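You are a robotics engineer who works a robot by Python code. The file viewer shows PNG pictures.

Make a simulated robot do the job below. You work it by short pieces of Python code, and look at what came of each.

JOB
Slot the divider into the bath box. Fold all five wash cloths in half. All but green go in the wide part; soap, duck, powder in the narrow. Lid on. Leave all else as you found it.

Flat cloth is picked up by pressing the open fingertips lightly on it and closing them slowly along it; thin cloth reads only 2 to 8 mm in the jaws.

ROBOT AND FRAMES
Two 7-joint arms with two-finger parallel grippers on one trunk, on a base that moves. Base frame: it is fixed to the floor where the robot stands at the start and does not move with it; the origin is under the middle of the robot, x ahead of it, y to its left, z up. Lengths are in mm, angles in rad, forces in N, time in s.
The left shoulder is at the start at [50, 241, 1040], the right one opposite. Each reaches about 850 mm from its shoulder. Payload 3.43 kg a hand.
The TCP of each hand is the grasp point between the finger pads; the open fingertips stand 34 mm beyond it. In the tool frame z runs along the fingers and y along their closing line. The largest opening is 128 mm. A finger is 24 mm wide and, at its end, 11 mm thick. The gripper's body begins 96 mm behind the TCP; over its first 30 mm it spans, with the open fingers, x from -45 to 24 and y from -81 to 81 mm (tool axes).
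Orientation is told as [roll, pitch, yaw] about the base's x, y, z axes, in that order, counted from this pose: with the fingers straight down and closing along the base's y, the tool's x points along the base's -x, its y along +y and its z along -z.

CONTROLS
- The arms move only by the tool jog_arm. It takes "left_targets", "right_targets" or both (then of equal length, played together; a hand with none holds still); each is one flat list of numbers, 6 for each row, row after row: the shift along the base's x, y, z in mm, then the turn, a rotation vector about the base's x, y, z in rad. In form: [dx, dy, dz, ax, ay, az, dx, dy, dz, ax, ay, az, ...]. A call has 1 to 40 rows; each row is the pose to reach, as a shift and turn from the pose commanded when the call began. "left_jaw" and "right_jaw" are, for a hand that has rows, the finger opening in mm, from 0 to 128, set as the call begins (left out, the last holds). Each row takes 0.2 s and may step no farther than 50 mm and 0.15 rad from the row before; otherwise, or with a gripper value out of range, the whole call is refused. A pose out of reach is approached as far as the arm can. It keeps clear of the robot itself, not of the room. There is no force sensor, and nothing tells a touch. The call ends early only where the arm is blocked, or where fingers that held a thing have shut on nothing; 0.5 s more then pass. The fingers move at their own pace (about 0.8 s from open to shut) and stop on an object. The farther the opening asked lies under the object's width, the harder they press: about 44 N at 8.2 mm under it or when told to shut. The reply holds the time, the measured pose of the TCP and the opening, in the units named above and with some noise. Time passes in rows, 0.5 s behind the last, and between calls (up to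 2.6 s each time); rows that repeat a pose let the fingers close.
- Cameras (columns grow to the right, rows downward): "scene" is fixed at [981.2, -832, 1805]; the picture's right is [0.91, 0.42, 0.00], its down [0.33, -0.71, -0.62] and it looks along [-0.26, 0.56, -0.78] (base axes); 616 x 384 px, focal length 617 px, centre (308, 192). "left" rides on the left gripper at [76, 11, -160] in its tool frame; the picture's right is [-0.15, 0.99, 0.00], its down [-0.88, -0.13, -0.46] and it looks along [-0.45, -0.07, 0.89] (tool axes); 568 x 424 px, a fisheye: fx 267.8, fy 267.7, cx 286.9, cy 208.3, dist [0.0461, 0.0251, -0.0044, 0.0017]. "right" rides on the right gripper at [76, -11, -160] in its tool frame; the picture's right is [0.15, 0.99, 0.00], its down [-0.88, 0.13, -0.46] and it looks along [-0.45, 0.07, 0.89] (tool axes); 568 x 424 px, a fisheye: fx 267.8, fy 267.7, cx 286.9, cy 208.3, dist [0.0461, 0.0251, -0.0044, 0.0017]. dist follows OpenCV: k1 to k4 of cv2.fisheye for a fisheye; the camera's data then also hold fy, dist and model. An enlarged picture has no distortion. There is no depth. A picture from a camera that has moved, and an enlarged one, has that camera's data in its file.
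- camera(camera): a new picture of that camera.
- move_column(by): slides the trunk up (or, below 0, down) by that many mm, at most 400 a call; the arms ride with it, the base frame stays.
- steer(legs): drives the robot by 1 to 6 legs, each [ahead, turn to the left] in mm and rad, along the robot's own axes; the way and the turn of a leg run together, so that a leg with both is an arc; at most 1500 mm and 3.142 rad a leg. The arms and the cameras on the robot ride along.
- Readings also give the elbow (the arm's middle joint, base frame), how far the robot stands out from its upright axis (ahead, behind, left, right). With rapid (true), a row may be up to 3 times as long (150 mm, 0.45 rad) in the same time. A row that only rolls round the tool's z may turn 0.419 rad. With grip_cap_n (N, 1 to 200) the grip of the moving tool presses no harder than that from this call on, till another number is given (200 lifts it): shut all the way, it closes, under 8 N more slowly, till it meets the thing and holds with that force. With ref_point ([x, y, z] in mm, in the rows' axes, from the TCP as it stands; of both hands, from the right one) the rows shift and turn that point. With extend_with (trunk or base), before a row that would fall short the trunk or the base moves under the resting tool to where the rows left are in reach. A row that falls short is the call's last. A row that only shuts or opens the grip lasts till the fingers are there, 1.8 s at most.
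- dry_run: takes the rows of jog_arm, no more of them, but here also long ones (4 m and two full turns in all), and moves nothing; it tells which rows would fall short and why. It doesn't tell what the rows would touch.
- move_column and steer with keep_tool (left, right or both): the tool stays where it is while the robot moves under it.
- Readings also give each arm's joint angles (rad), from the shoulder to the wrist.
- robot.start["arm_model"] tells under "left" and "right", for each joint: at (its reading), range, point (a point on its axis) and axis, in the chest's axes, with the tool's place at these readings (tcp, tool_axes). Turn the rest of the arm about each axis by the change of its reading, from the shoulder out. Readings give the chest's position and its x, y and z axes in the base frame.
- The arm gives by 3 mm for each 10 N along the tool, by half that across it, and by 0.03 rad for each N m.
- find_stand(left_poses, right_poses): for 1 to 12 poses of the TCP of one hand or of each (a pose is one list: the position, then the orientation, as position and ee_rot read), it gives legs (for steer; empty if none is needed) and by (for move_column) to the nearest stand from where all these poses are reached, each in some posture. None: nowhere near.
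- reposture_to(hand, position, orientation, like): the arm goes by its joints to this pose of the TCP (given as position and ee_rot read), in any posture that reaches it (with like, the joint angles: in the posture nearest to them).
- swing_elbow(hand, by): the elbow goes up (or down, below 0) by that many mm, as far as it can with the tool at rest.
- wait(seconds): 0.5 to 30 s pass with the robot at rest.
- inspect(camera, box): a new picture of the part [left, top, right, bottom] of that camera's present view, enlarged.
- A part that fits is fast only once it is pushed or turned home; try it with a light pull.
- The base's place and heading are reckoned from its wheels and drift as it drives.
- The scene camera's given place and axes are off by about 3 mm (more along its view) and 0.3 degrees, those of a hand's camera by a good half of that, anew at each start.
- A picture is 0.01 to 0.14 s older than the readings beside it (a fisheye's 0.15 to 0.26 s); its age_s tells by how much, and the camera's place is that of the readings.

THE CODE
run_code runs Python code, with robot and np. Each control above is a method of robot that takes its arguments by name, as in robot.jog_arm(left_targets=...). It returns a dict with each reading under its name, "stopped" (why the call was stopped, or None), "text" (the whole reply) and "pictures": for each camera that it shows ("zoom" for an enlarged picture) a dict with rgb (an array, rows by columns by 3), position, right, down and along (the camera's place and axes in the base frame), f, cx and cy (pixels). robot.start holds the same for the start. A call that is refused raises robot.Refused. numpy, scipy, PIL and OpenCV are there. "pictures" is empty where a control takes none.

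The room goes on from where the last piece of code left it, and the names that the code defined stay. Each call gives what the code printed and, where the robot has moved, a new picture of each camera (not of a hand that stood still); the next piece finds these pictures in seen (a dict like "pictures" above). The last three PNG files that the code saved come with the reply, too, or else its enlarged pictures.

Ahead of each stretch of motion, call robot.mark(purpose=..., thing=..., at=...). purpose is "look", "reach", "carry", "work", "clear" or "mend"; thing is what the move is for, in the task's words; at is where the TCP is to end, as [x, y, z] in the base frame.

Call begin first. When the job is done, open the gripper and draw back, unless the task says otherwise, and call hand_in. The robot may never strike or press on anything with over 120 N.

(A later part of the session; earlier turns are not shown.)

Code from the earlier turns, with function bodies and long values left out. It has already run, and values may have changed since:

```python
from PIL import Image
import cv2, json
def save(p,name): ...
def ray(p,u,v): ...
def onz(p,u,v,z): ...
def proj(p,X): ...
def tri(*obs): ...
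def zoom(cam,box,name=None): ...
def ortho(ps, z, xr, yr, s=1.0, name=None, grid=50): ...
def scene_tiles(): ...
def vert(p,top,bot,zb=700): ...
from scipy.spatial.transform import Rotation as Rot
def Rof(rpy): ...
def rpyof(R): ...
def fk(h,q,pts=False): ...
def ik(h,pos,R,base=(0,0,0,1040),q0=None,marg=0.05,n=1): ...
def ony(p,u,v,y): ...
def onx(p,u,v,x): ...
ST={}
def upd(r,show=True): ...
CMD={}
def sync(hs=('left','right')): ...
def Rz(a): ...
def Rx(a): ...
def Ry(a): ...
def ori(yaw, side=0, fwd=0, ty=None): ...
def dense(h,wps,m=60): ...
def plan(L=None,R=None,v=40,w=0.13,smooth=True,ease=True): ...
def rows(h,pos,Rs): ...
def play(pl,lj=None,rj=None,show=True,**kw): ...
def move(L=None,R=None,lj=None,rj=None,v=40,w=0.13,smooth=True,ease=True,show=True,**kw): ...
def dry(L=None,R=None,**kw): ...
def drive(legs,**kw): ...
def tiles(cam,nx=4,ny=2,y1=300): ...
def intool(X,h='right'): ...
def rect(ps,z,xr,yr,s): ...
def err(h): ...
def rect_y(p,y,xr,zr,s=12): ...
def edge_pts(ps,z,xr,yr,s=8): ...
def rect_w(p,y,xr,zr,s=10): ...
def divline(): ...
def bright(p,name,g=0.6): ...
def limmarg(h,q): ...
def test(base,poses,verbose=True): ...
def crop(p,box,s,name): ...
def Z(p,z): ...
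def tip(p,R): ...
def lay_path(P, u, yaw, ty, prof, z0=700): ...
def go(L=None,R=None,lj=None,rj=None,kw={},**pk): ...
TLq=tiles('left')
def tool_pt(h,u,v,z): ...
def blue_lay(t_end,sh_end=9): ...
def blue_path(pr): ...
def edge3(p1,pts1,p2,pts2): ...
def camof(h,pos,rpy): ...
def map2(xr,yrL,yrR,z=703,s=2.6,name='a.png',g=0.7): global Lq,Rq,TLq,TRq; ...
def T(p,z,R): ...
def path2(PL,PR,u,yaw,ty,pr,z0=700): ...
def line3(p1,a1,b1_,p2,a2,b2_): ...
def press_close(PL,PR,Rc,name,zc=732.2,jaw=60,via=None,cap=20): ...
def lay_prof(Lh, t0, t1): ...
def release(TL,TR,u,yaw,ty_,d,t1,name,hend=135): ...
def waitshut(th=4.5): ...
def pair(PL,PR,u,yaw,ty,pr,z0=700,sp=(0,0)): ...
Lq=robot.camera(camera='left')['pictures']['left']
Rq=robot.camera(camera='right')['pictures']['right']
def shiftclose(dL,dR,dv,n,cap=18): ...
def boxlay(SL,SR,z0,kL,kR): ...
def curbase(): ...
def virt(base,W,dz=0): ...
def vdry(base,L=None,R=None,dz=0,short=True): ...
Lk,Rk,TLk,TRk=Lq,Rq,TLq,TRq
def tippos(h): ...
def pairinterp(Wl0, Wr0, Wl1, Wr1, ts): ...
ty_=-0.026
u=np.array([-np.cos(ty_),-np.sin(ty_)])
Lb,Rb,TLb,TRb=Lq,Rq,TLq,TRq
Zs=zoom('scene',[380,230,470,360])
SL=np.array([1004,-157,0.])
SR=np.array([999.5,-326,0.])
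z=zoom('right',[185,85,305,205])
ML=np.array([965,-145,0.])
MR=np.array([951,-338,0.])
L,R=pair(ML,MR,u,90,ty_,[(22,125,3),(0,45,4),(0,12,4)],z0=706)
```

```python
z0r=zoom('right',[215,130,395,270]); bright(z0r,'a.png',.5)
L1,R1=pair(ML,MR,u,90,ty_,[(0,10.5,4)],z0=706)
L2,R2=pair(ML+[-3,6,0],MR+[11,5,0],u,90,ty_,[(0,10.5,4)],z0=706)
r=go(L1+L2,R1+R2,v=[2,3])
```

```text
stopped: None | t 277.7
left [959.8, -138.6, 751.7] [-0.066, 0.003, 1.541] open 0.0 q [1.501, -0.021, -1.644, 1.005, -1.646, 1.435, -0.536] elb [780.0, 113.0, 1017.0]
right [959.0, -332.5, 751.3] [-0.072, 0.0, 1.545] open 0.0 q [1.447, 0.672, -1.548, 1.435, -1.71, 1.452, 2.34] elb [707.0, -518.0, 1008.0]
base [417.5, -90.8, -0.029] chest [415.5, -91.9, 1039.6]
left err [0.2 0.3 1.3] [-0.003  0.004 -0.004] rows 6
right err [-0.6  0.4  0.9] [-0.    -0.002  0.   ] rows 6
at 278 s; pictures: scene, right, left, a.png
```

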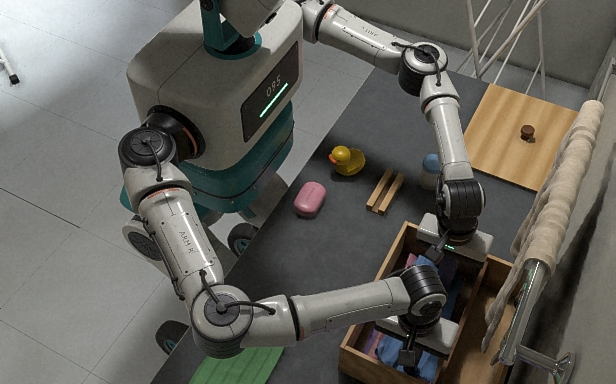

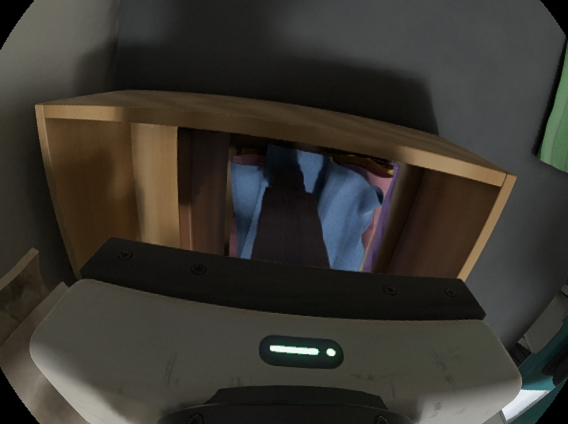

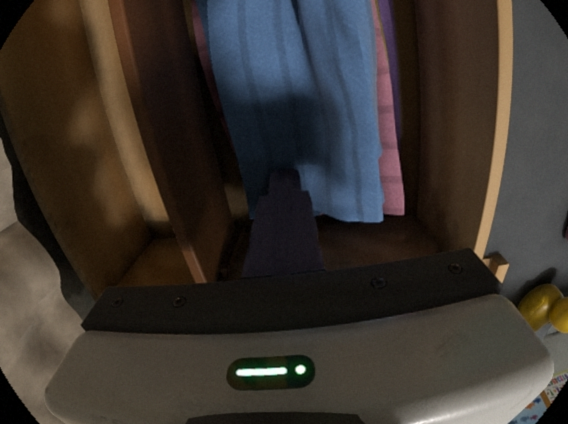

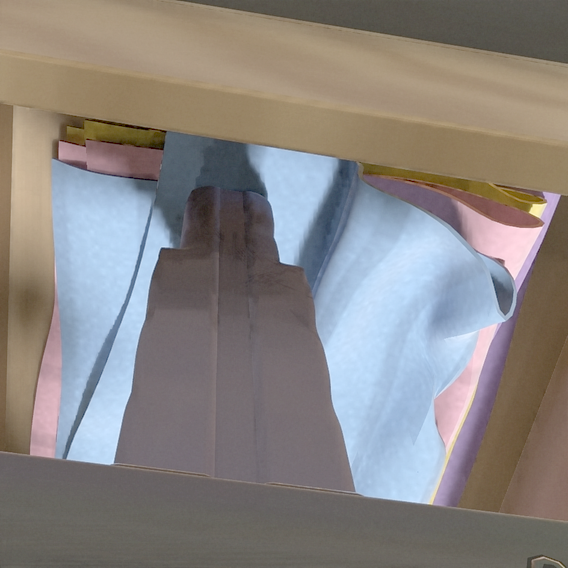

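```python
z1r=zoom('right',[215,130,395,270]); bright(z1r,'a.png',.5)
map2((860,1020),(-320,-80),(-400,-280),z=720,s=2.8,name='b.png',g=.55)
z=zoom('scene',[355,280,475,384]); bright(z,'c.png',.55)
```

```text
at 278 s; pictures: a.png, b.png, c.png
```

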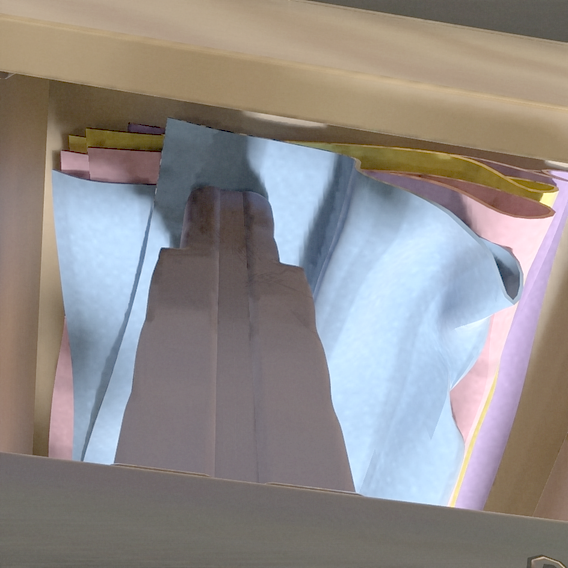

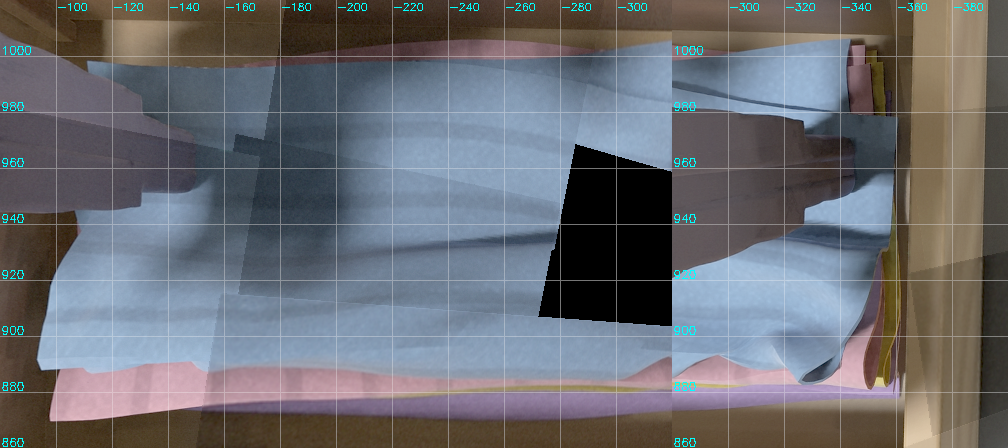

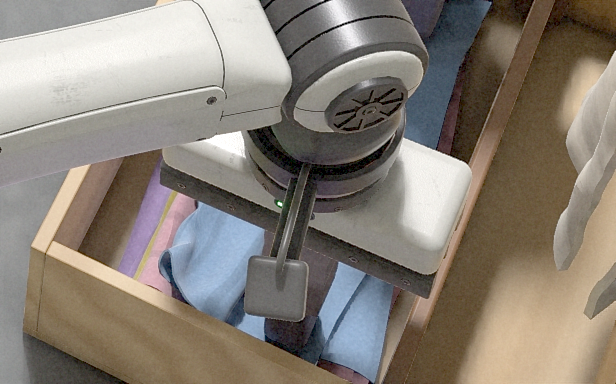

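```python
HL=np.array([863.7,-143,0.]);HR=np.array([860,-331,0.])
L0,R0=pair(ML+[-3,6,0],MR+[11,5,0],u,90,ty_,[(0,22,4),(12,55,3)],z0=706)
L1,R1=pair(HL,HR,u,90,ty_,[(-30,78,0),(-5,78,0),(5,78,0)])
robot.mark(purpose='work',thing='bath box',at=[820,-330,812])
r=go(L0+L1,R0+R1,v=[8,20,30,15,4])
```

```text
stopped: None | t 280.1
left [860.6, -142.4, 812.8] [-0.003, 0.0, 1.545] open 0.0 q [1.595, 0.093, -1.576, 1.445, -1.55, 1.571, -0.218] elb [783.0, 148.0, 1049.0]
right [857.0, -330.4, 813.1] [-0.007, 0.0, 1.543] open 0.0 q [1.543, 0.874, -1.508, 1.864, -1.583, 1.611, 2.56] elb [667.0, -565.0, 1036.0]
base [417.6, -90.8, -0.029] chest [416.1, -91.8, 1040.9]
left err [1.9 0.5 0.8] [-0.    -0.003  0.   ] rows 11
right err [2.  0.5 1.1] [-0.    -0.007 -0.002] rows 11
at 280 s; pictures: scene, right, left
```

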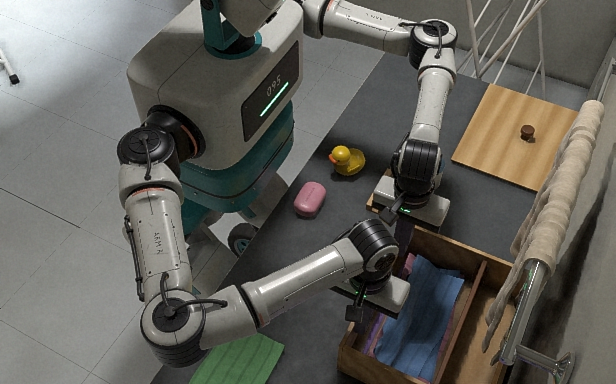

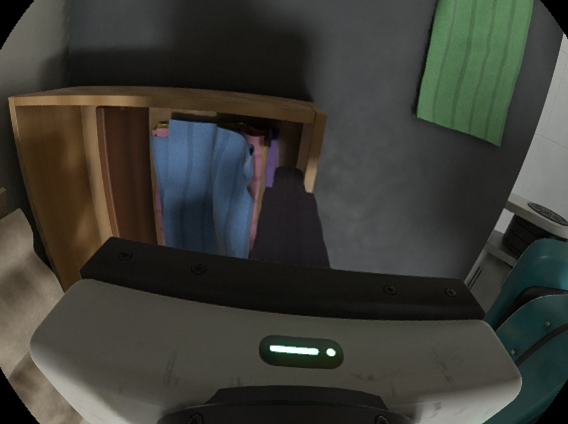

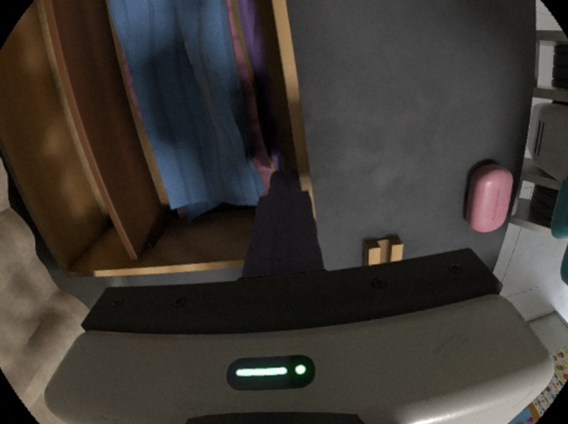

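```python
zn=zoom('scene',[380,230,470,360])
Image.fromarray(np.vstack([Zs['rgb'],zn['rgb']])).save('a.png')
print(Zs['cx'],zn['cx'])
for nm,box in (('rim NR',(40,325,100,375)),('far-left rim',(440,35,600,130))):
    a=cv2.cvtColor(Zs['rgb'],cv2.COLOR_RGB2GRAY)[box[1]:box[3],box[0]:box[2]]; b=cv2.cvtColor(zn['rgb'],cv2.COLOR_RGB2GRAY)
    x0=max(box[0]-15,0);y0=max(box[1]-15,0)
    m=cv2.matchTemplate(b[y0:box[3]+9,x0:box[2]+15],a,cv2.TM_CCOEFF_NORMED); _,mx,_,loc=cv2.minMaxLoc(m)
    print(nm,loc[0]+x0-box[0],loc[1]+y0-box[1],round(mx,2))
```

```text
-37.6 -37.6
rim NR 14 7 0.3
far-left rim 0 0 0.97
at 280 s; pictures: a.png
```

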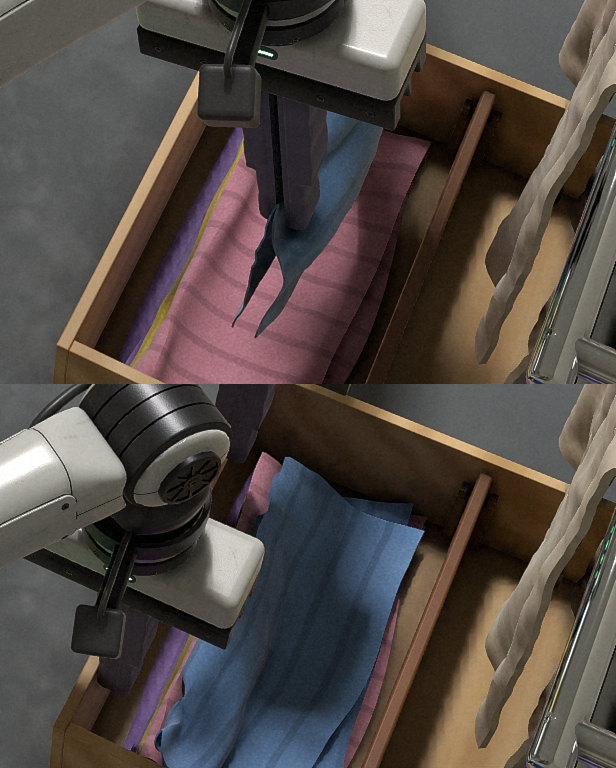

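```python
L1,R1=pair(HL,HR,u,90,ty_,[(42,78,0)])
r=go(L1,R1,v=6)
```

```text
stopped: None | t 282.0
left [823.3, -141.8, 813.1] [-0.003, 0.0, 1.543] open 0.0 q [1.597, 0.119, -1.574, 1.597, -1.548, 1.569, -0.093] elb [783.0, 156.0, 1049.0]
right [819.0, -329.7, 812.8] [-0.007, 0.0, 1.543] open 0.0 q [1.534, 0.946, -1.499, 2.021, -1.578, 1.614, 2.646] elb [650.0, -579.0, 1035.0]
base [417.4, -90.8, -0.029] chest [416.0, -91.8, 1040.8]
left err [1.6 0.1 1.1] [-0.    -0.003 -0.002] rows 8
right err [1.  0.2 0.8] [-0.    -0.007 -0.002] rows 8
at 282 s; pictures: scene, right, left
```

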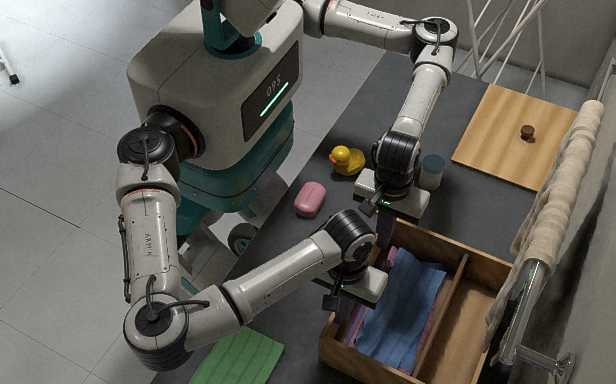

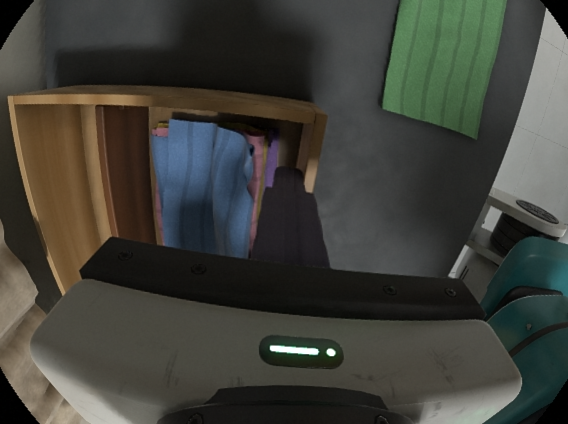

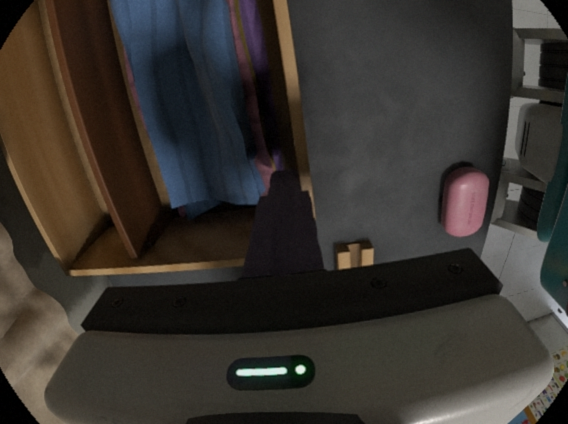

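```python
Zs1=zoom('scene',[285,135,375,225]); 
Zs2=zoom('scene',[405,145,460,200])
Zl1=zoom('left',[420,150,510,250])
Image.fromarray(np.hstack([Zs1['rgb'],Zs2['rgb']])).save('a.png')
A=ortho([Rb]+TRb,716,(560,720),(-110,130),2.4,None,grid=20); B=ortho([Lb]+TLb,725,(560,720),(-30,130),2.4,None,grid=20)
Image.fromarray(np.clip(255*(np.hstack([A,B])/255.)**.7,0,255).astype(np.uint8)).save('b.png')
bright(Zl1,'c.png',.7)
print(Zs1['rgb'].shape,Zl1['rgb'].shape,Lb['position'],Rb['position'],Lk['position'],Rk['position'])
```

```text
(384, 616, 3) (568, 568, 3) [901.5  66.6 994.5] [ 909.7 -104.2  993. ] [707.2 246.3 989.9] [877.6 255.3 988.1]
at 282 s; pictures: a.png, b.png, c.png
```

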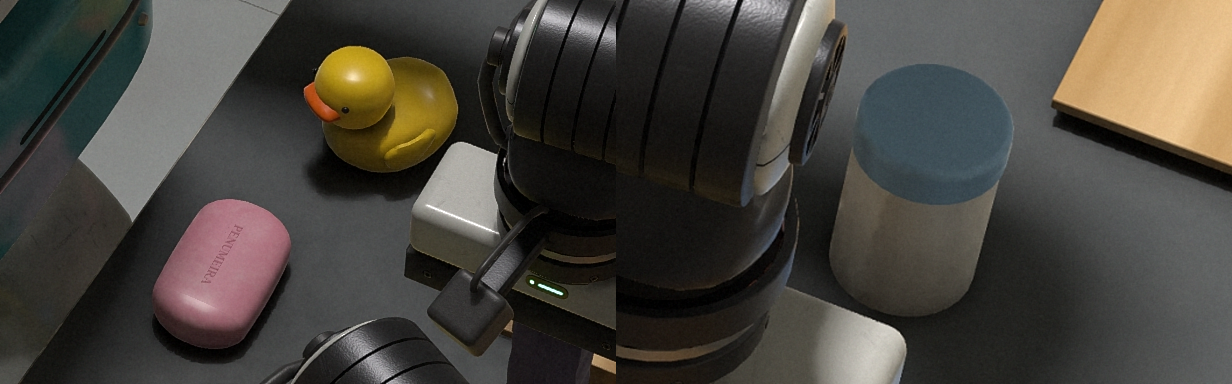

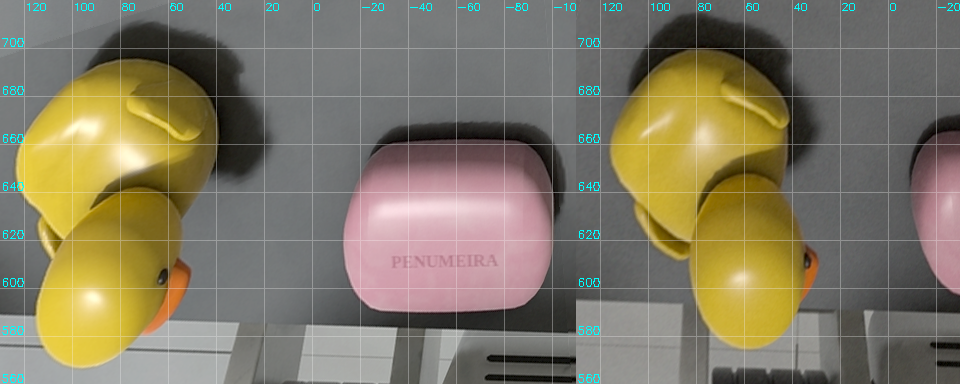

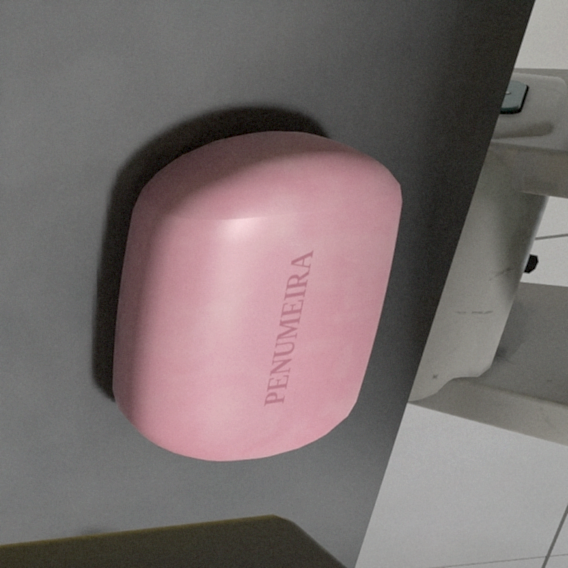

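```python
def pix(p,X): return proj(p,X)[0]
def best_tile(Ts,X):
    b=None
    for p in Ts:
        uv=pix(p,X); h,w=p['rgb'].shape[:2]; m=min(uv[0],w-uv[0],uv[1],h-uv[1])
        if b is None or m>b[0]: b=(m,p)
    return b
# soap lettering
def on_ortho_ray(p,X): # pixel in p of world point X
    return (p,*pix(p,X))
print('P',tri((Zl1,274,400),on_ortho_ray(Rb,[611,-35,716])),tri((Zl1,274,400),(Zs1,236,228)))
print('A',tri((Zl1,304,256),on_ortho_ray(Rb,[612,-75,716])),tri((Zl1,304,256),(Zs1,208,283)))
print('eye',tri(on_ortho_ray(Rb,[605,63,716]),on_ortho_ray(Lb,[611,34,725])),tri(on_ortho_ray(Lb,[611,34,725]),(Zs1,345,110)))
print('head',tri(on_ortho_ray(Rb,[605,85,716]),on_ortho_ray(Lb,[612,59,725])),tri(on_ortho_ray(Lb,[612,59,725]),(Zs1,355,87)))
for nm,p,Ts in (('Lk',Lk,TLk),('Lb',Lb,TLb)):
    print(nm,pix(p,[655,70,740]),pix(p,[850,114,770]))
A=ortho([Lk]+TLk,728,(570,720),(-100,150),3,None,grid=20)
B=ortho([Lb]+TLb,770,(810,890),(70,160),4,None,grid=10); C=ortho([Rk]+TRk,770,(810,890),(70,160),4,None,grid=10); D=ortho([Zs2],770,(810,890),(70,160),4,None,grid=10)
Image.fromarray(A).save('a.png'); Image.fromarray(np.hstack([B,C,D])).save('b.png')
```

```text
P (array([618. , -36. , 726.2]), [2.9, 2.9]) (array([627.6, -48.1, 740.9]), [3.0, 3.0])
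A (array([614.6, -74.4, 721.9]), [2.7, 2.7]) (array([629.3, -87.4, 741.7]), [3.3, 3.3])
eye (array([649.1,  38.2, 758.3]), [1.6, 1.6]) (array([649.7,  36.6, 757.3]), [3.1, 3.1])
head (array([644.6,  59.9, 753.7]), [1.2, 1.2]) (array([646.5,  58. , 753. ]), [3.5, 3.5])
Lk [467.417 105.19 ] [ 408.747 -110.37 ]
Lb [512.882  56.707] [358.107 124.663]
at 282 s; pictures: a.png, b.png
```

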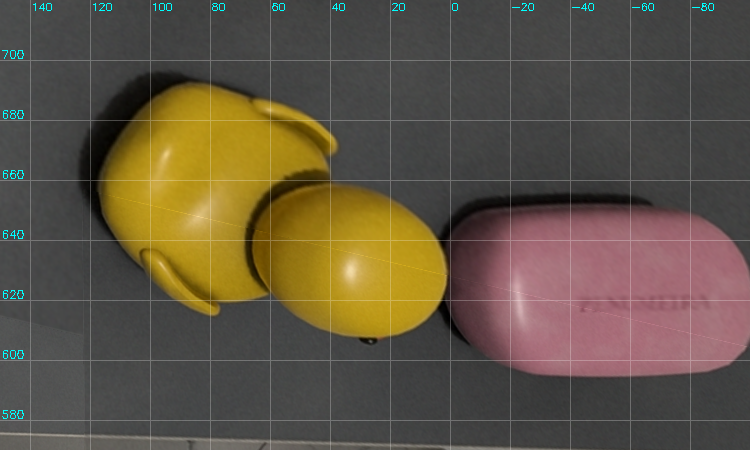

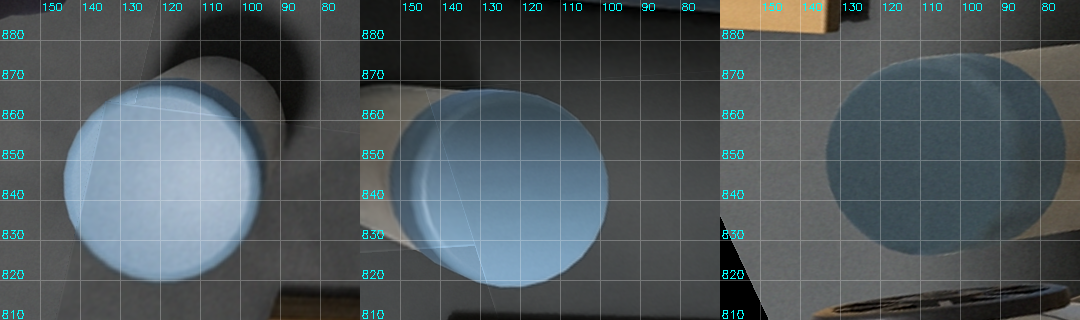

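```python
def tiltpose(yaw,th,P):
    # closing axis horizontal at yaw+90; fingers lean toward heading yaw by th; P = fingertip centre
    Rm=Rz(np.radians(yaw))@ori(0,fwd=th,ty=0)
    return tip(np.array(P,float),Rm)
def chain(h,poses):
    # interpolate yaw explicitly: poses=[(yaw,th,P)]
    out=[]
    for a,b in zip(poses[:-1],poses[1:]):
        n=max(1,int(np.ceil(abs(b[0]-a[0])/60)))
        for i in range(1,n+1):
            t=i/n; out.append(tiltpose(a[0]+(b[0]-a[0])*t,a[1]+(b[1]-a[1])*t,np.array(a[2])*(1-t)+np.array(b[2])*t))
    return out
cb=curbase(); print(cb)
curR=(88.5,0,[822,-330,860]);curL=(88.5,0,[826,-142,860])
parkL=[tiltpose(0,15,[845,119,860])]; 
for bx in (cb[0],360,320):
    base=(bx,cb[1],cb[2])
    for nm,h,ps in [
      ('soap R180','right',[curR,(180,15,[640,-52,830]),(180,15,[621,-52,705]),(180,15,[660,-52,860]),(358,15,[1000,-319,860]),(358,15,[1024,-319,711])]),
      ('soap R360','right',[curR,(360,15,[620,-52,830]),(360,15,[627,-52,705]),(360,15,[660,-52,860]),(358,15,[1000,-319,860]),(358,15,[1024,-319,711])]),
      ('soap L180','left',[curL,(180,15,[640,-52,830]),(180,15,[621,-52,705]),(180,15,[660,-52,860]),(-2,15,[1000,-319,860]),(-2,15,[1024,-319,711])]),
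      ('duck L144','left',[curL,(144,15,[660,45,850]),(144,15,[640,55,744]),(144,15,[660,45,890]),(-2,15,[1000,-220,890]),(-2,15,[1024,-220,750])]),
      ('duck L-36','left',[curL,(-36,15,[640,55,850]),(-36,15,[644,52,744]),(-36,15,[660,45,890]),(-2,15,[1000,-246,890]),(-2,15,[1024,-246,750])]),
      ('duck R144','right',[curR,(144,15,[660,45,850]),(144,15,[640,55,744]),(144,15,[660,45,890]),(358,15,[1000,-220,890]),(358,15,[1024,-220,750])]),
      ('powder L','left',[curL,(0,15,[825,119,830]),(0,15,[850,119,735]),(0,15,[850,119,880]),(-2,15,[1000,-136,880]),(-2,15,[1028,-136,741])])]:
        W=[tiltpose(*ps[0])]+chain(h,ps)
        if h=='right': t=vdry(base,[tiltpose(88,0,[826,250,900])]*len(W),W)
        else: t=vdry(base,W,[tiltpose(88,0,[800,-600,900])]*len(W))
        print(round(bx),nm,len(W),t[:230])
```

```text
(416.0, -91.8, np.float64(-0.027404102302779558))
416 soap R180 9 right hand would fall short: row 7, 8, 9 (row 7: joint 3, 7 at its end (1 is at the shoulder); short by 51.0 mm and 1.99 rad)
416 soap R360 10 right hand would fall short: row 5, 6, 7, 8, 9, 10 (row 5: joint 1, 7 at its end (1 is at the shoulder); short by 28.0 mm and 2.007 rad)
416 soap L180 10 left hand would fall short: row 8, 9, 10 (row 8: the arm would meet the robot's body; short by 93.0 mm and 0.733 rad; no clear posture reaches the last pose from here)
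416 duck L144 8 left hand would fall short: row 7, 8 (row 7: the arm would meet the robot's body; short by 12.0 mm and 0.07 rad; no clear posture reaches the last pose from here; it does with the base 100.0 mm ahead and 0.0 to the left; it does w
416 duck L-36 8 left hand would fall short: row 4, 5, 6, 7, 8 (row 4: the arm would meet the robot's body; short by 94.0 mm and 0.716 rad; no clear posture reaches the last pose from here; it does with the base 100.0 mm ahead and 0.0 to the left;
416 duck R144 9 right hand would fall short: row 7, 8, 9 (row 7: joint 3, 7 at its end (1 is at the shoulder); short by 34.0 mm and 1.78 rad)
416 powder L 7 OK
360 soap R180 9 right hand would fall short: row 7, 8, 9 (row 7: joint 3, 7 at its end (1 is at the shoulder); short by 49.0 mm and 1.902 rad)
360 soap R360 10 right hand would fall short: row 5, 6, 7, 8, 9, 10 (row 5: joint 1, 7 at its end (1 is at the shoulder); short by 24.0 mm and 1.71 rad)
360 soap L180 10 left hand would fall short: row 7, 8, 9, 10 (row 7: the arm would meet the robot's body; short by 18.0 mm and 0.14 rad; no clear posture reaches the last pose from here)
360 duck L144 8 left hand would fall short: row 7, 8 (row 7: the arm would meet the robot's body; short by 66.0 mm and 0.401 rad; no clear posture reaches the last pose from here; it does with the base 200.0 mm ahead and 0.0 to the left; it does 
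360 duck L-36 8 left hand would fall short: row 4, 5, 6, 7, 8 (row 4: joint 4 at its end (1 is at the shoulder); short by 37.0 mm and 0.262 rad; no clear posture reaches the last pose from here; it does with the base 200.0 mm ahead and 0.0 to the
360 duck R144 9 right hand would fall short: row 7, 8, 9 (row 7: joint 3, 7 at its end (1 is at the shoulder); short by 32.0 mm and 1.745 rad)
360 powder L 7 left hand would fall short: row 7 (row 7: the arm would meet the robot's body; short by 12.0 mm and 0.0 rad; no clear posture reaches the last pose from here; it does with the base 100.0 mm ahead and 0.0 to the left; it does with 
320 soap R180 9 right hand would fall short: row 7, 8, 9 (row 7: joint 3, 7 at its end (1 is at the shoulder); short by 47.0 mm and 1.833 rad)
320 soap R360 10 right hand would fall short: row 5, 6, 7, 8, 9, 10 (row 5: the arm would meet the robot's body; short by 22.0 mm and 1.623 rad)
320 soap L180 10 left hand would fall short: row 7, 8, 9, 10 (row 7: the arm would meet the robot's body; short by 42.0 mm and 0.314 rad; no clear posture reaches the last pose from here)
320 duck L144 8 left hand would fall short: row 7, 8 (row 7: the arm would meet the robot's body; short by 107.0 mm and 0.663 rad; no clear posture reaches the last pose from here; it does with the base 200.0 mm ahead and 0.0 to the left)
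320 duck L-36 8 left hand would fall short: row 5, 7, 8 (row 5: joint 4 at its end (1 is at the shoulder); short by 106.0 mm and 0.0 rad; no clear posture reaches the last pose from here; it does with the base 200.0 mm ahead and 0.0 to the left)
320 duck R144 9 right hand would fall short: row 7, 8, 9 (row 7: joint 3, 7 at its end (1 is at the shoulder); short by 31.0 mm and 1.693 rad)
320 powder L 7 left hand would fall short: row 6, 7 (row 6: the arm is stretched; short by 23.0 mm and 0.0 rad; no clear posture reaches the last pose from here; it does with the base 100.0 mm ahead and 0.0 to the left; it does with the tool tur
at 282 s; pictures: scene
```

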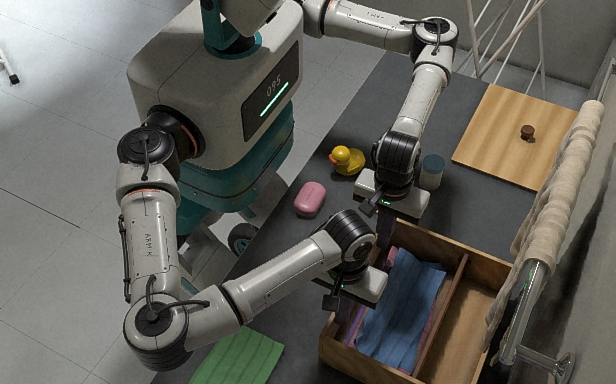

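```python
def rows(h,pos,Rs):
    p0,R0_=CMD[h]; out=[]; prev=np.zeros(3)
    for p,R in zip(pos,Rs):
        rv=Rot.from_matrix(R@R0_.T).as_rotvec(); a=np.linalg.norm(rv)
        if a>1e-6:
            alt=rv/a*(a-2*np.pi)
            if np.linalg.norm(alt-prev)<np.linalg.norm(rv-prev): rv=alt
        prev=rv; out+=[float(x) for x in np.r_[p-p0,rv]]
    return out
def testchain(base,nm,h,ps):
    W=[tiltpose(*ps[0])]+chain(h,ps)
    if h=='right': t=vdry(base,[tiltpose(88,0,[826,250,900])]*len(W),W)
    else: t=vdry(base,W,[tiltpose(88,0,[800,-600,900])]*len(W))
    q=ST[h+'_joint angles']; s=''
    for w in W:
        q,e=ik(h,w[0],w[1],base=(*base,1040),q0=q); s+='\n     %s %s %.0f'%(w[0].round(),q.round(2),e)
    print(round(base[0]),nm,len(W),t[:230],s if t=='OK' else '')
for bx in (cb[0],):
    base=(bx,cb[1],cb[2])
    for nm,h,ps in [
      ('soap R180','right',[curR,(180,15,[640,-52,830]),(180,15,[621,-52,705]),(180,15,[660,-52,860]),(358,15,[1000,-319,860]),(358,15,[1024,-319,711])]),
      ('soap R360','right',[curR,(360,15,[620,-52,830]),(360,15,[627,-52,705]),(360,15,[660,-52,860]),(358,15,[1000,-319,860]),(358,15,[1024,-319,711])]),
      ('duck R144','right',[curR,(144,15,[660,45,850]),(144,15,[640,55,744]),(144,15,[660,45,890]),(358,15,[1000,-220,890]),(358,15,[1024,-220,750])]),
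      ('duck R324','right',[curR,(324,15,[660,45,850]),(324,15,[640,55,744]),(324,15,[660,45,890]),(358,15,[1000,-220,890]),(358,15,[1024,-220,750])]),
      ('duck L144','left',[curL,(144,15,[660,45,850]),(144,15,[640,55,744]),(144,15,[660,45,890]),(-2,15,[1000,-140,890]),(-2,15,[1024,-140,750])]),
      ('powder L','left',[curL,(0,15,[825,119,830]),(0,15,[850,119,735]),(0,15,[850,119,880]),(-2,15,[1000,-136,880]),(-2,15,[1028,-136,741])])]:
        testchain(base,nm,h,ps)
```

```text
416 soap R180 9 OK 
     [ 822. -330.  894.] [ 1.68  0.91 -1.41  1.96 -1.41  1.77  2.64] 0
     [ 734. -194.  879.] [ 1.61  0.63 -1.35  2.14 -1.32  1.67  2.32] 0
     [649. -52. 863.] [ 1.57  0.06 -1.4   1.93 -1.26  1.66  1.87] 0
     [630. -52. 738.] [ 1.37  0.07 -1.66  1.96 -1.55  1.48  1.86] 0
     [669. -52. 893.] [ 1.62  0.07 -1.35  1.85 -1.21  1.72  1.82] 0
     [ 778. -133.  893.] [ 1.67  0.17 -1.42  1.67 -1.33  1.96  0.49] 0
     [ 882. -222.  893.] [ 1.73  0.41 -1.51  1.69 -1.61  1.85 -0.84] 0
     [ 991. -319.  893.] [ 1.69  0.66 -1.49  1.48 -1.68  1.55 -2.32] 0
     [1015. -319.  744.] [ 1.45  0.6  -1.6   1.36 -1.84  1.27 -2.33] 0
416 soap R360 10 right hand would fall short: row 5, 6, 7, 8, 9 (row 5: the arm would meet the robot's body; short by 4.0 mm and 0.052 rad) 
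416 duck R144 9 OK 
     [ 822. -330.  894.] [ 1.68  0.91 -1.41  1.96 -1.41  1.77  2.64] 0
     [667.  40. 883.] [ 1.7  -0.1  -1.45  1.71 -1.26  1.46  2.42] 0
     [647.  50. 777.] [ 1.54 -0.15 -1.66  1.75 -1.45  1.28  2.47] 0
     [667.  40. 923.] [ 1.76 -0.11 -1.37  1.67 -1.19  1.53  2.42] 0
     [753. -19. 923.] [ 1.71 -0.11 -1.36  1.37 -1.22  1.88  1.23] 0
     [833. -79. 923.] [ 1.79 -0.06 -1.49  1.27 -1.35  1.96  0.09] 0
     [ 910. -146.  923.] [ 1.82  0.16 -1.54  1.4  -1.56  1.82 -0.98] 0
     [ 991. -220.  923.] [ 1.77  0.41 -1.52  1.37 -1.63  1.59 -2.17] 0
     [1015. -220.  783.] [ 1.55  0.38 -1.63  1.3  -1.79  1.35 -2.18] 0
416 duck R324 9 right hand would fall short: row 5, 6, 7, 8 (row 5: the arm would meet the robot's body; short by 51.0 mm and 0.524 rad) 
416 duck L144 8 OK 
     [ 826. -142.  894.] [ 1.72  0.1  -1.46  1.54 -1.42  1.7  -0.12] 0
     [667.  40. 883.] [ 1.91  0.62 -1.63  2.28 -1.05  1.63  1.04] 0
     [647.  50. 777.] [ 1.7   0.62 -1.84  2.38 -1.4   1.47  1.12] 0
     [667.  40. 923.] [ 1.96  0.62 -1.54  2.23 -0.94  1.71  1.03] 0
     [774. -25. 923.] [ 1.9   0.3  -1.56  1.84 -1.21  1.85  0.09] 0
     [881. -85. 923.] [ 1.89  0.14 -1.61  1.51 -1.47  1.75 -0.95] 0
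     [ 991. -140.  923.] [ 1.82 -0.01 -1.61  1.03 -1.56  1.53 -2.11] 0
     [1015. -140.  783.] [ 1.59 -0.05 -1.73  0.95 -1.68  1.31 -2.12] 0
416 powder L 7 OK 
     [ 826. -142.  894.] [ 1.72  0.1  -1.46  1.54 -1.42  1.7  -0.12] 0
     [822. -15. 879.] [ 1.71  0.46 -1.49  1.92 -1.5   1.74 -0.88] 0
     [816. 119. 863.] [ 1.68  1.04 -1.5   2.29 -1.67  1.58 -1.87] 0
     [841. 119. 768.] [ 1.49  1.01 -1.64  2.2  -1.94  1.4  -1.88] 0
     [841. 119. 913.] [ 1.77  0.98 -1.44  2.15 -1.56  1.66 -1.95] 0
     [ 991. -136.  913.] [ 1.76  0.01 -1.52  1.06 -1.66  1.57 -2.1 ] 0
     [1019. -136.  774.] [ 1.53 -0.04 -1.64  0.94 -1.78  1.34 -2.14] 0
at 282 s; pictures: scene
```

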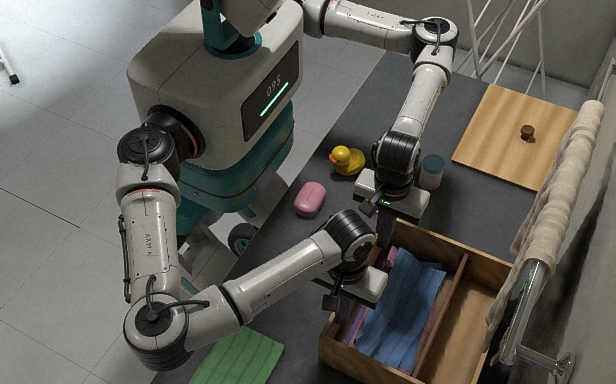

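```python
map2((790,1100),(-250,-60),(-410,-260),z=798,s=2.8,name='a.png',g=.65)
A=ortho([Lq]+TLq,784,(950,1000),(-250,-70),4,None,grid=10);B=ortho([Rq]+TRq,784,(950,1000),(-400,-260),4,None,grid=10)
Image.fromarray(np.clip(255*(np.hstack([A,B])/255.)**.6,0,255).astype(np.uint8)).save('b.png')
z=zoom('scene',[420,230,560,384]); bright(z,'c.png',.7); Zn=z
```

```text
at 282 s; pictures: a.png, b.png, c.png
```

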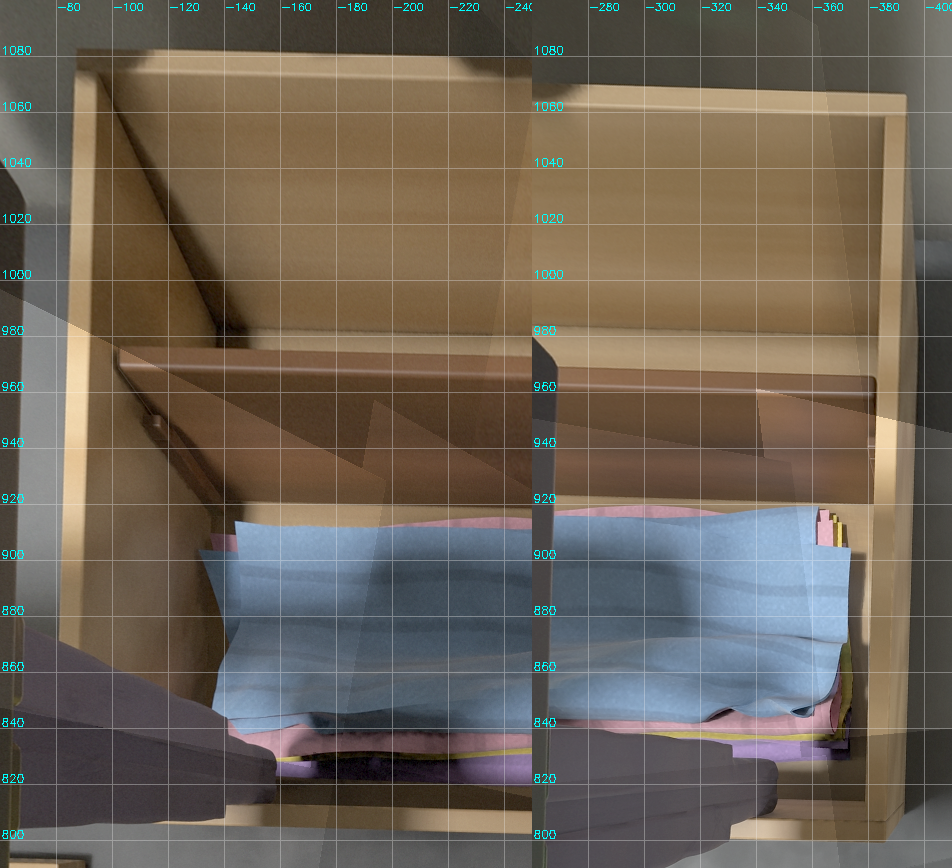

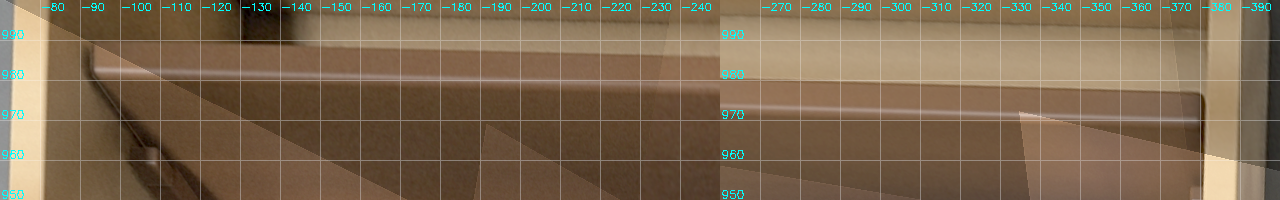

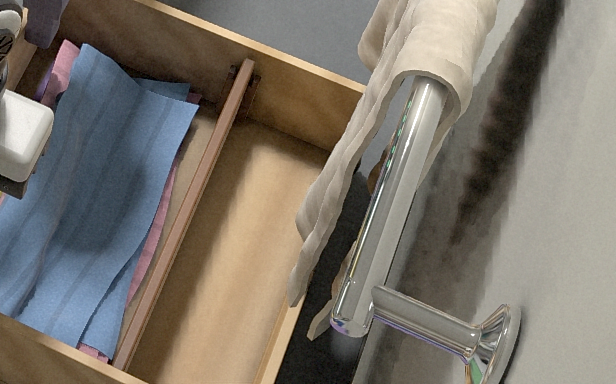

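```python
def tp(yaw,th,x,y,z): return tiltpose(yaw,th,[x,y,z])
L=[tp(88.5,0,832,-142,790),tp(88.5,0,834,-140,840),tp(60,5,840,0,870),tp(25,10,846,150,865),tp(0,15,850,205,830)]
R=[tp(88.5,0,828,-330,790),tp(88.5,0,828,-328,840),tp(115,5,775,-245,860),tp(150,10,695,-130,850),tp(181,15,640,-52,790)]
robot.mark(purpose='reach',thing='soap',at=[630,-52,738])
pl=dry(L,R,v=[12,30,45,45,40])
r=go(L[:2],R[:2],v=[12,30])
if r and not r['stopped']: r=go(L[2:],R[2:],lj=75,rj=112,v=[45,45,40],w=0.145)
```

```text
17 rows: every row is in reach
stopped: None | t 283.3
left [833.9, -139.5, 874.1] [0.0, 0.0, 1.541] open 0.0 q [1.693, 0.113, -1.492, 1.532, -1.452, 1.667, -0.143] elb [780.0, 155.0, 1079.0]
right [828.3, -328.0, 874.9] [-0.003, -0.002, 1.543] open 0.0 q [1.669, 0.908, -1.457, 1.951, -1.445, 1.723, 2.628] elb [658.0, -572.0, 1062.1]
base [417.5, -90.8, -0.029] chest [415.8, -91.9, 1039.7]
left err [-0.1  0.5  0.1] [ 0.     0.    -0.004] rows 4
right err [0.3 0.  0.9] [ 0.002 -0.003 -0.002] rows 4
stopped: None | t 286.4
left [841.6, 205.2, 863.3] [0.0, -0.264, -0.003] open 74.8 q [1.649, 1.271, -1.47, 2.182, -1.663, 1.545, -2.21] elb [590.0, 435.0, 1050.0]
right [648.8, -51.2, 822.9] [0.003, -0.26, -3.121] open 111.5 q [1.499, 0.061, -1.477, 1.932, -1.353, 1.616, 1.836] elb [769.0, -342.0, 1019.0]
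base [417.4, -90.8, -0.029] chest [415.7, -91.8, 1039.2]
left err [0.4 0.2 0.5] [-0.    -0.002 -0.003] rows 13
right err [0.  0.6 0.1] [-0.003 -0.002  0.004] rows 13
at 286 s; pictures: scene, right, left
```

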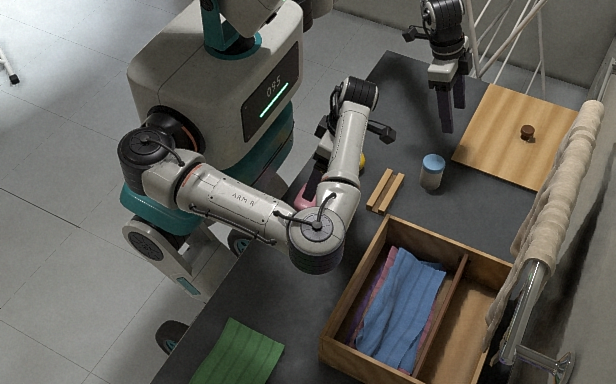

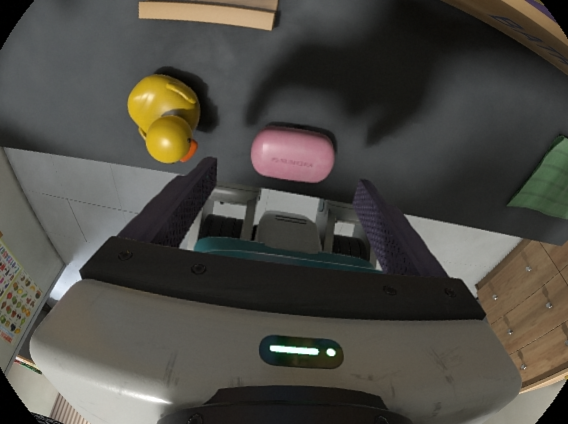

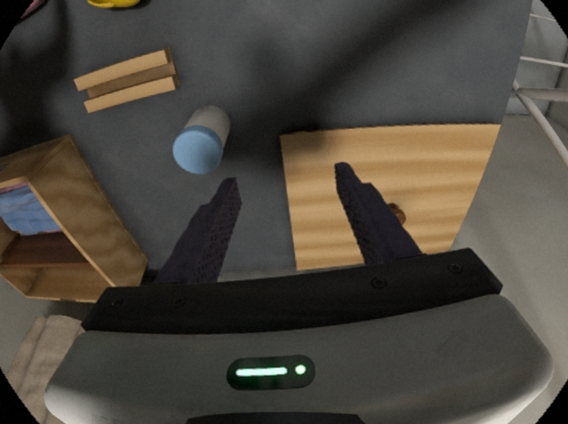

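```python
Zso=zoom('right',[240,105,345,205]); Zdu=zoom('right',[110,60,220,175]); Zpo=zoom('left',[155,95,245,185])
A=ortho([Zso],716,(580,670),(-110,10),4,None,grid=10); B=ortho([Zdu],730,(600,710),(10,130),4,None,grid=10)
H=max(A.shape[0],B.shape[0]); pad=lambda a:np.pad(a,((0,H-a.shape[0]),(0,0),(0,0)))
Image.fromarray(np.hstack([pad(A),pad(B)])).save('a.png')
Image.fromarray(np.hstack([Zso['rgb'],Zdu['rgb']])).save('b.png'); bright(Zpo,'c.png',.7)
print(Zso['position'],Zpo['position'])
```

```text
[762.6 -35.9 957.3] [727.1 217.2 998.5]
at 286 s; pictures: a.png, b.png, c.png
```

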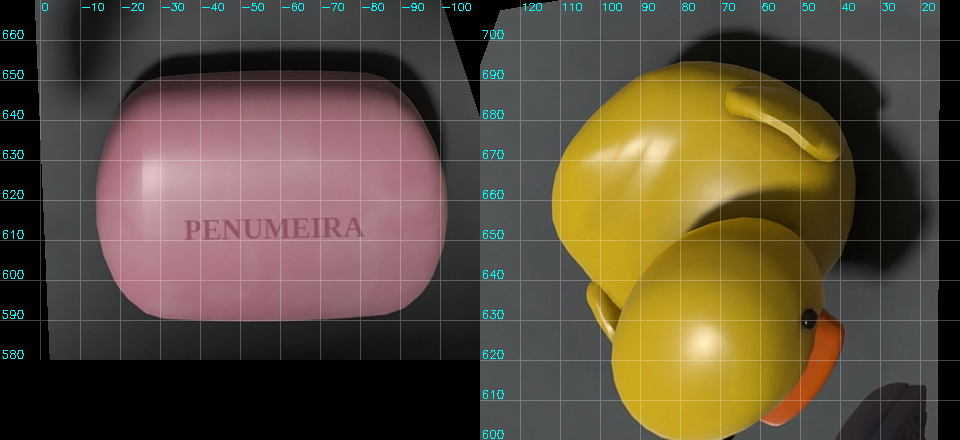

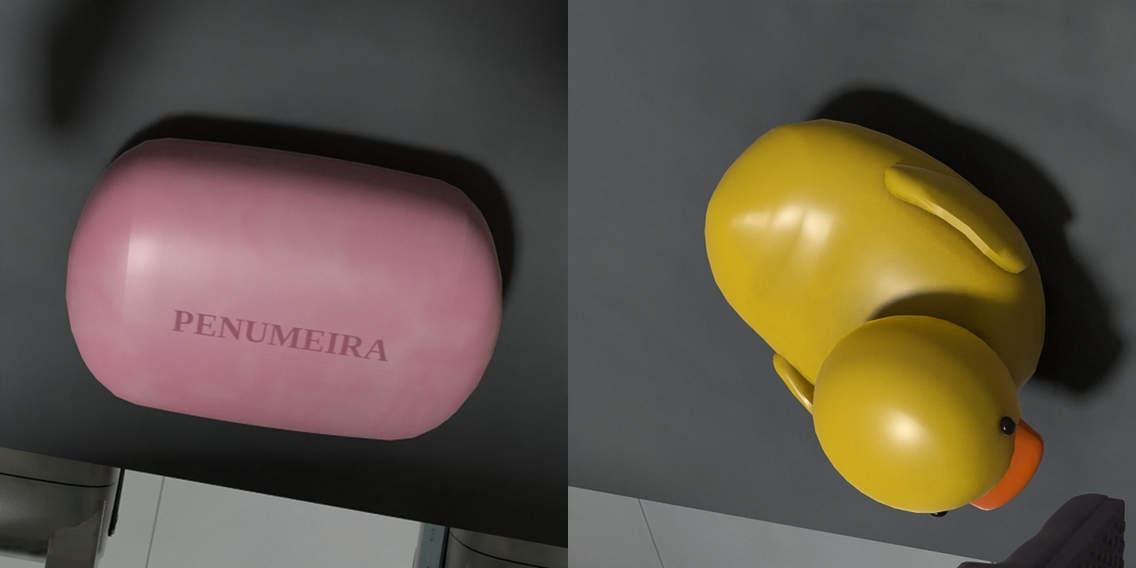

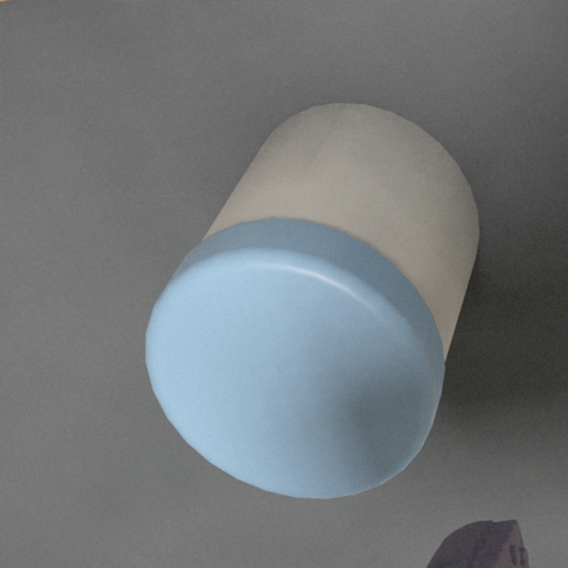

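```python
r=go(None,[tp(180.6,15,627,-57.5,745),tp(180.6,15,619,-57.5,705.5)],rj=106,v=[22,14])
if r and not r['stopped']:
    r=move(None,[(None,None)],rj=70,grip_cap_n=20,ease=False)
```

```text
stopped: None | t 288.2
left [841.6, 205.0, 863.3] [0.0, -0.262, -0.002] open 74.8 q [1.649, 1.269, -1.47, 2.18, -1.663, 1.546, -2.206] elb [591.0, 435.0, 1050.0]
right [628.1, -57.3, 738.3] [0.004, -0.26, -3.131] open 105.4 q [1.367, 0.079, -1.656, 1.979, -1.548, 1.487, 1.861] elb [763.0, -347.0, 974.0]
base [417.5, -90.8, -0.029] chest [415.7, -91.9, 1039.1]
right err [ 0.3  0.1 -0. ] [-0.004 -0.002  0.001] rows 7
stopped: None | t 290.2
left [841.7, 205.0, 863.3] [0.0, -0.262, -0.002] open 74.8 q [1.649, 1.269, -1.47, 2.18, -1.663, 1.546, -2.206] elb [591.0, 435.0, 1050.0]
right [628.2, -57.5, 738.8] [-0.002, -0.262, -3.129] open 84.0 q [1.365, 0.084, -1.655, 1.983, -1.548, 1.485, 1.857] elb [763.0, -349.0, 974.0]
base [417.5, -90.8, -0.029] chest [415.8, -92.0, 1039.1]
right err [ 0.4 -0.1  0.5] [0.002 0.    0.002] rows 1
at 290 s; pictures: scene, right
```

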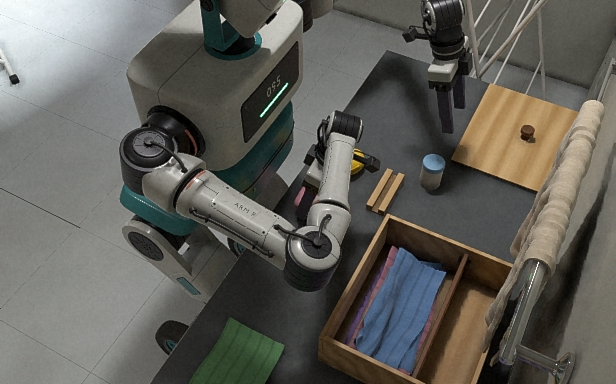

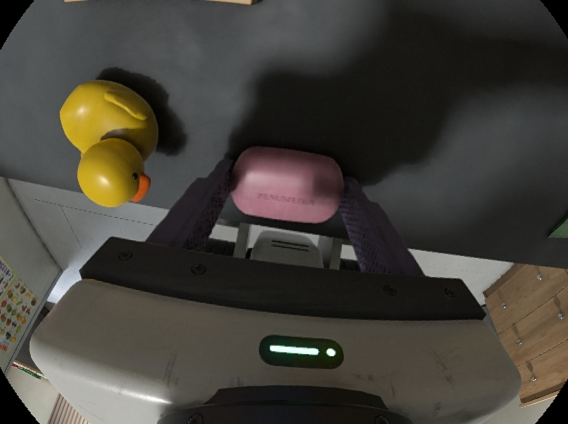

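```python
Zdu2=zoom('right',[50,70,170,220])
robot.mark(purpose='carry',thing='soap',at=[1015,-318,745])
R=[tp(180.6,15,625,-57.5,740),tp(190,15,650,-62,805),tp(230,15,735,-120,850),tp(275,15,830,-190,855),tp(320,15,925,-262,850),tp(358.6,15,1003,-317,826)]
r=go(None,R,v=[15,28,40,40,40,30],w=0.14)
```

```text
stopped: None | t 296.2
left [841.7, 205.1, 863.2] [0.0, -0.262, -0.002] open 74.8 q [1.658, 1.269, -1.482, 2.18, -1.663, 1.543, -2.206] elb [591.0, 435.0, 1051.0]
right [994.8, -317.1, 858.8] [0.002, -0.265, -0.026] open 83.8 q [1.731, 0.66, -1.662, 1.485, -1.641, 1.408, -2.307] elb [708.0, -516.0, 1079.0]
base [417.4, -90.8, -0.029] chest [415.8, -91.9, 1039.6]
right err [ 0.6 -0.3 -0. ] [ 0.002 -0.003 -0.001] rows 27
at 296 s; pictures: scene, right, 1250_zoom.png
```

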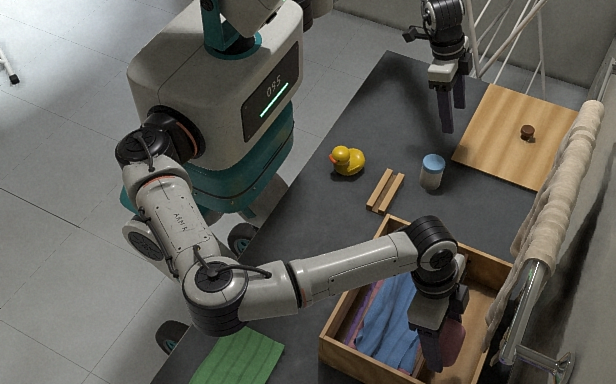

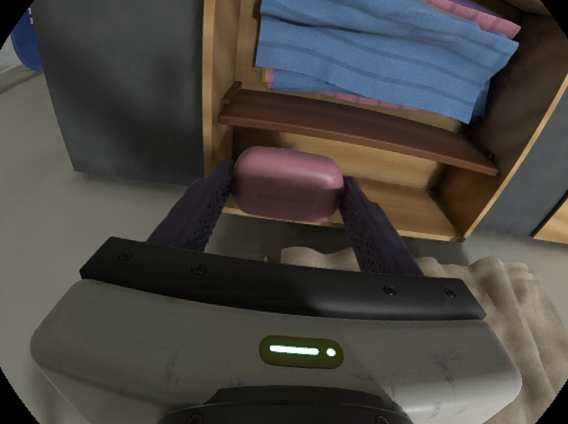

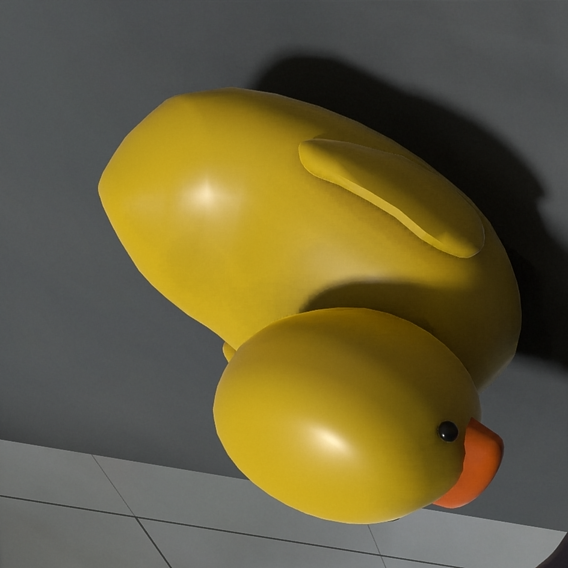

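```python
Rq=robot.camera(camera='right')['pictures']['right']; TRq=tiles('right')
A=ortho([Rq]+TRq,798,(940,1100),(-410,-70),3,None,grid=10)
B=ortho([Rq]+TRq,784,(950,1010),(-410,-70),3,None,grid=10)
Image.fromarray(np.clip(255*(np.vstack([A,B])/255.)**.65,0,255).astype(np.uint8)).save('a.png')
z=zoom('scene',[395,280,495,384]); bright(z,'b.png',.6)
print(Rq['position'])
```

```text
[ 879.3 -324.4  992.9]
at 296 s; pictures: a.png, b.png
```

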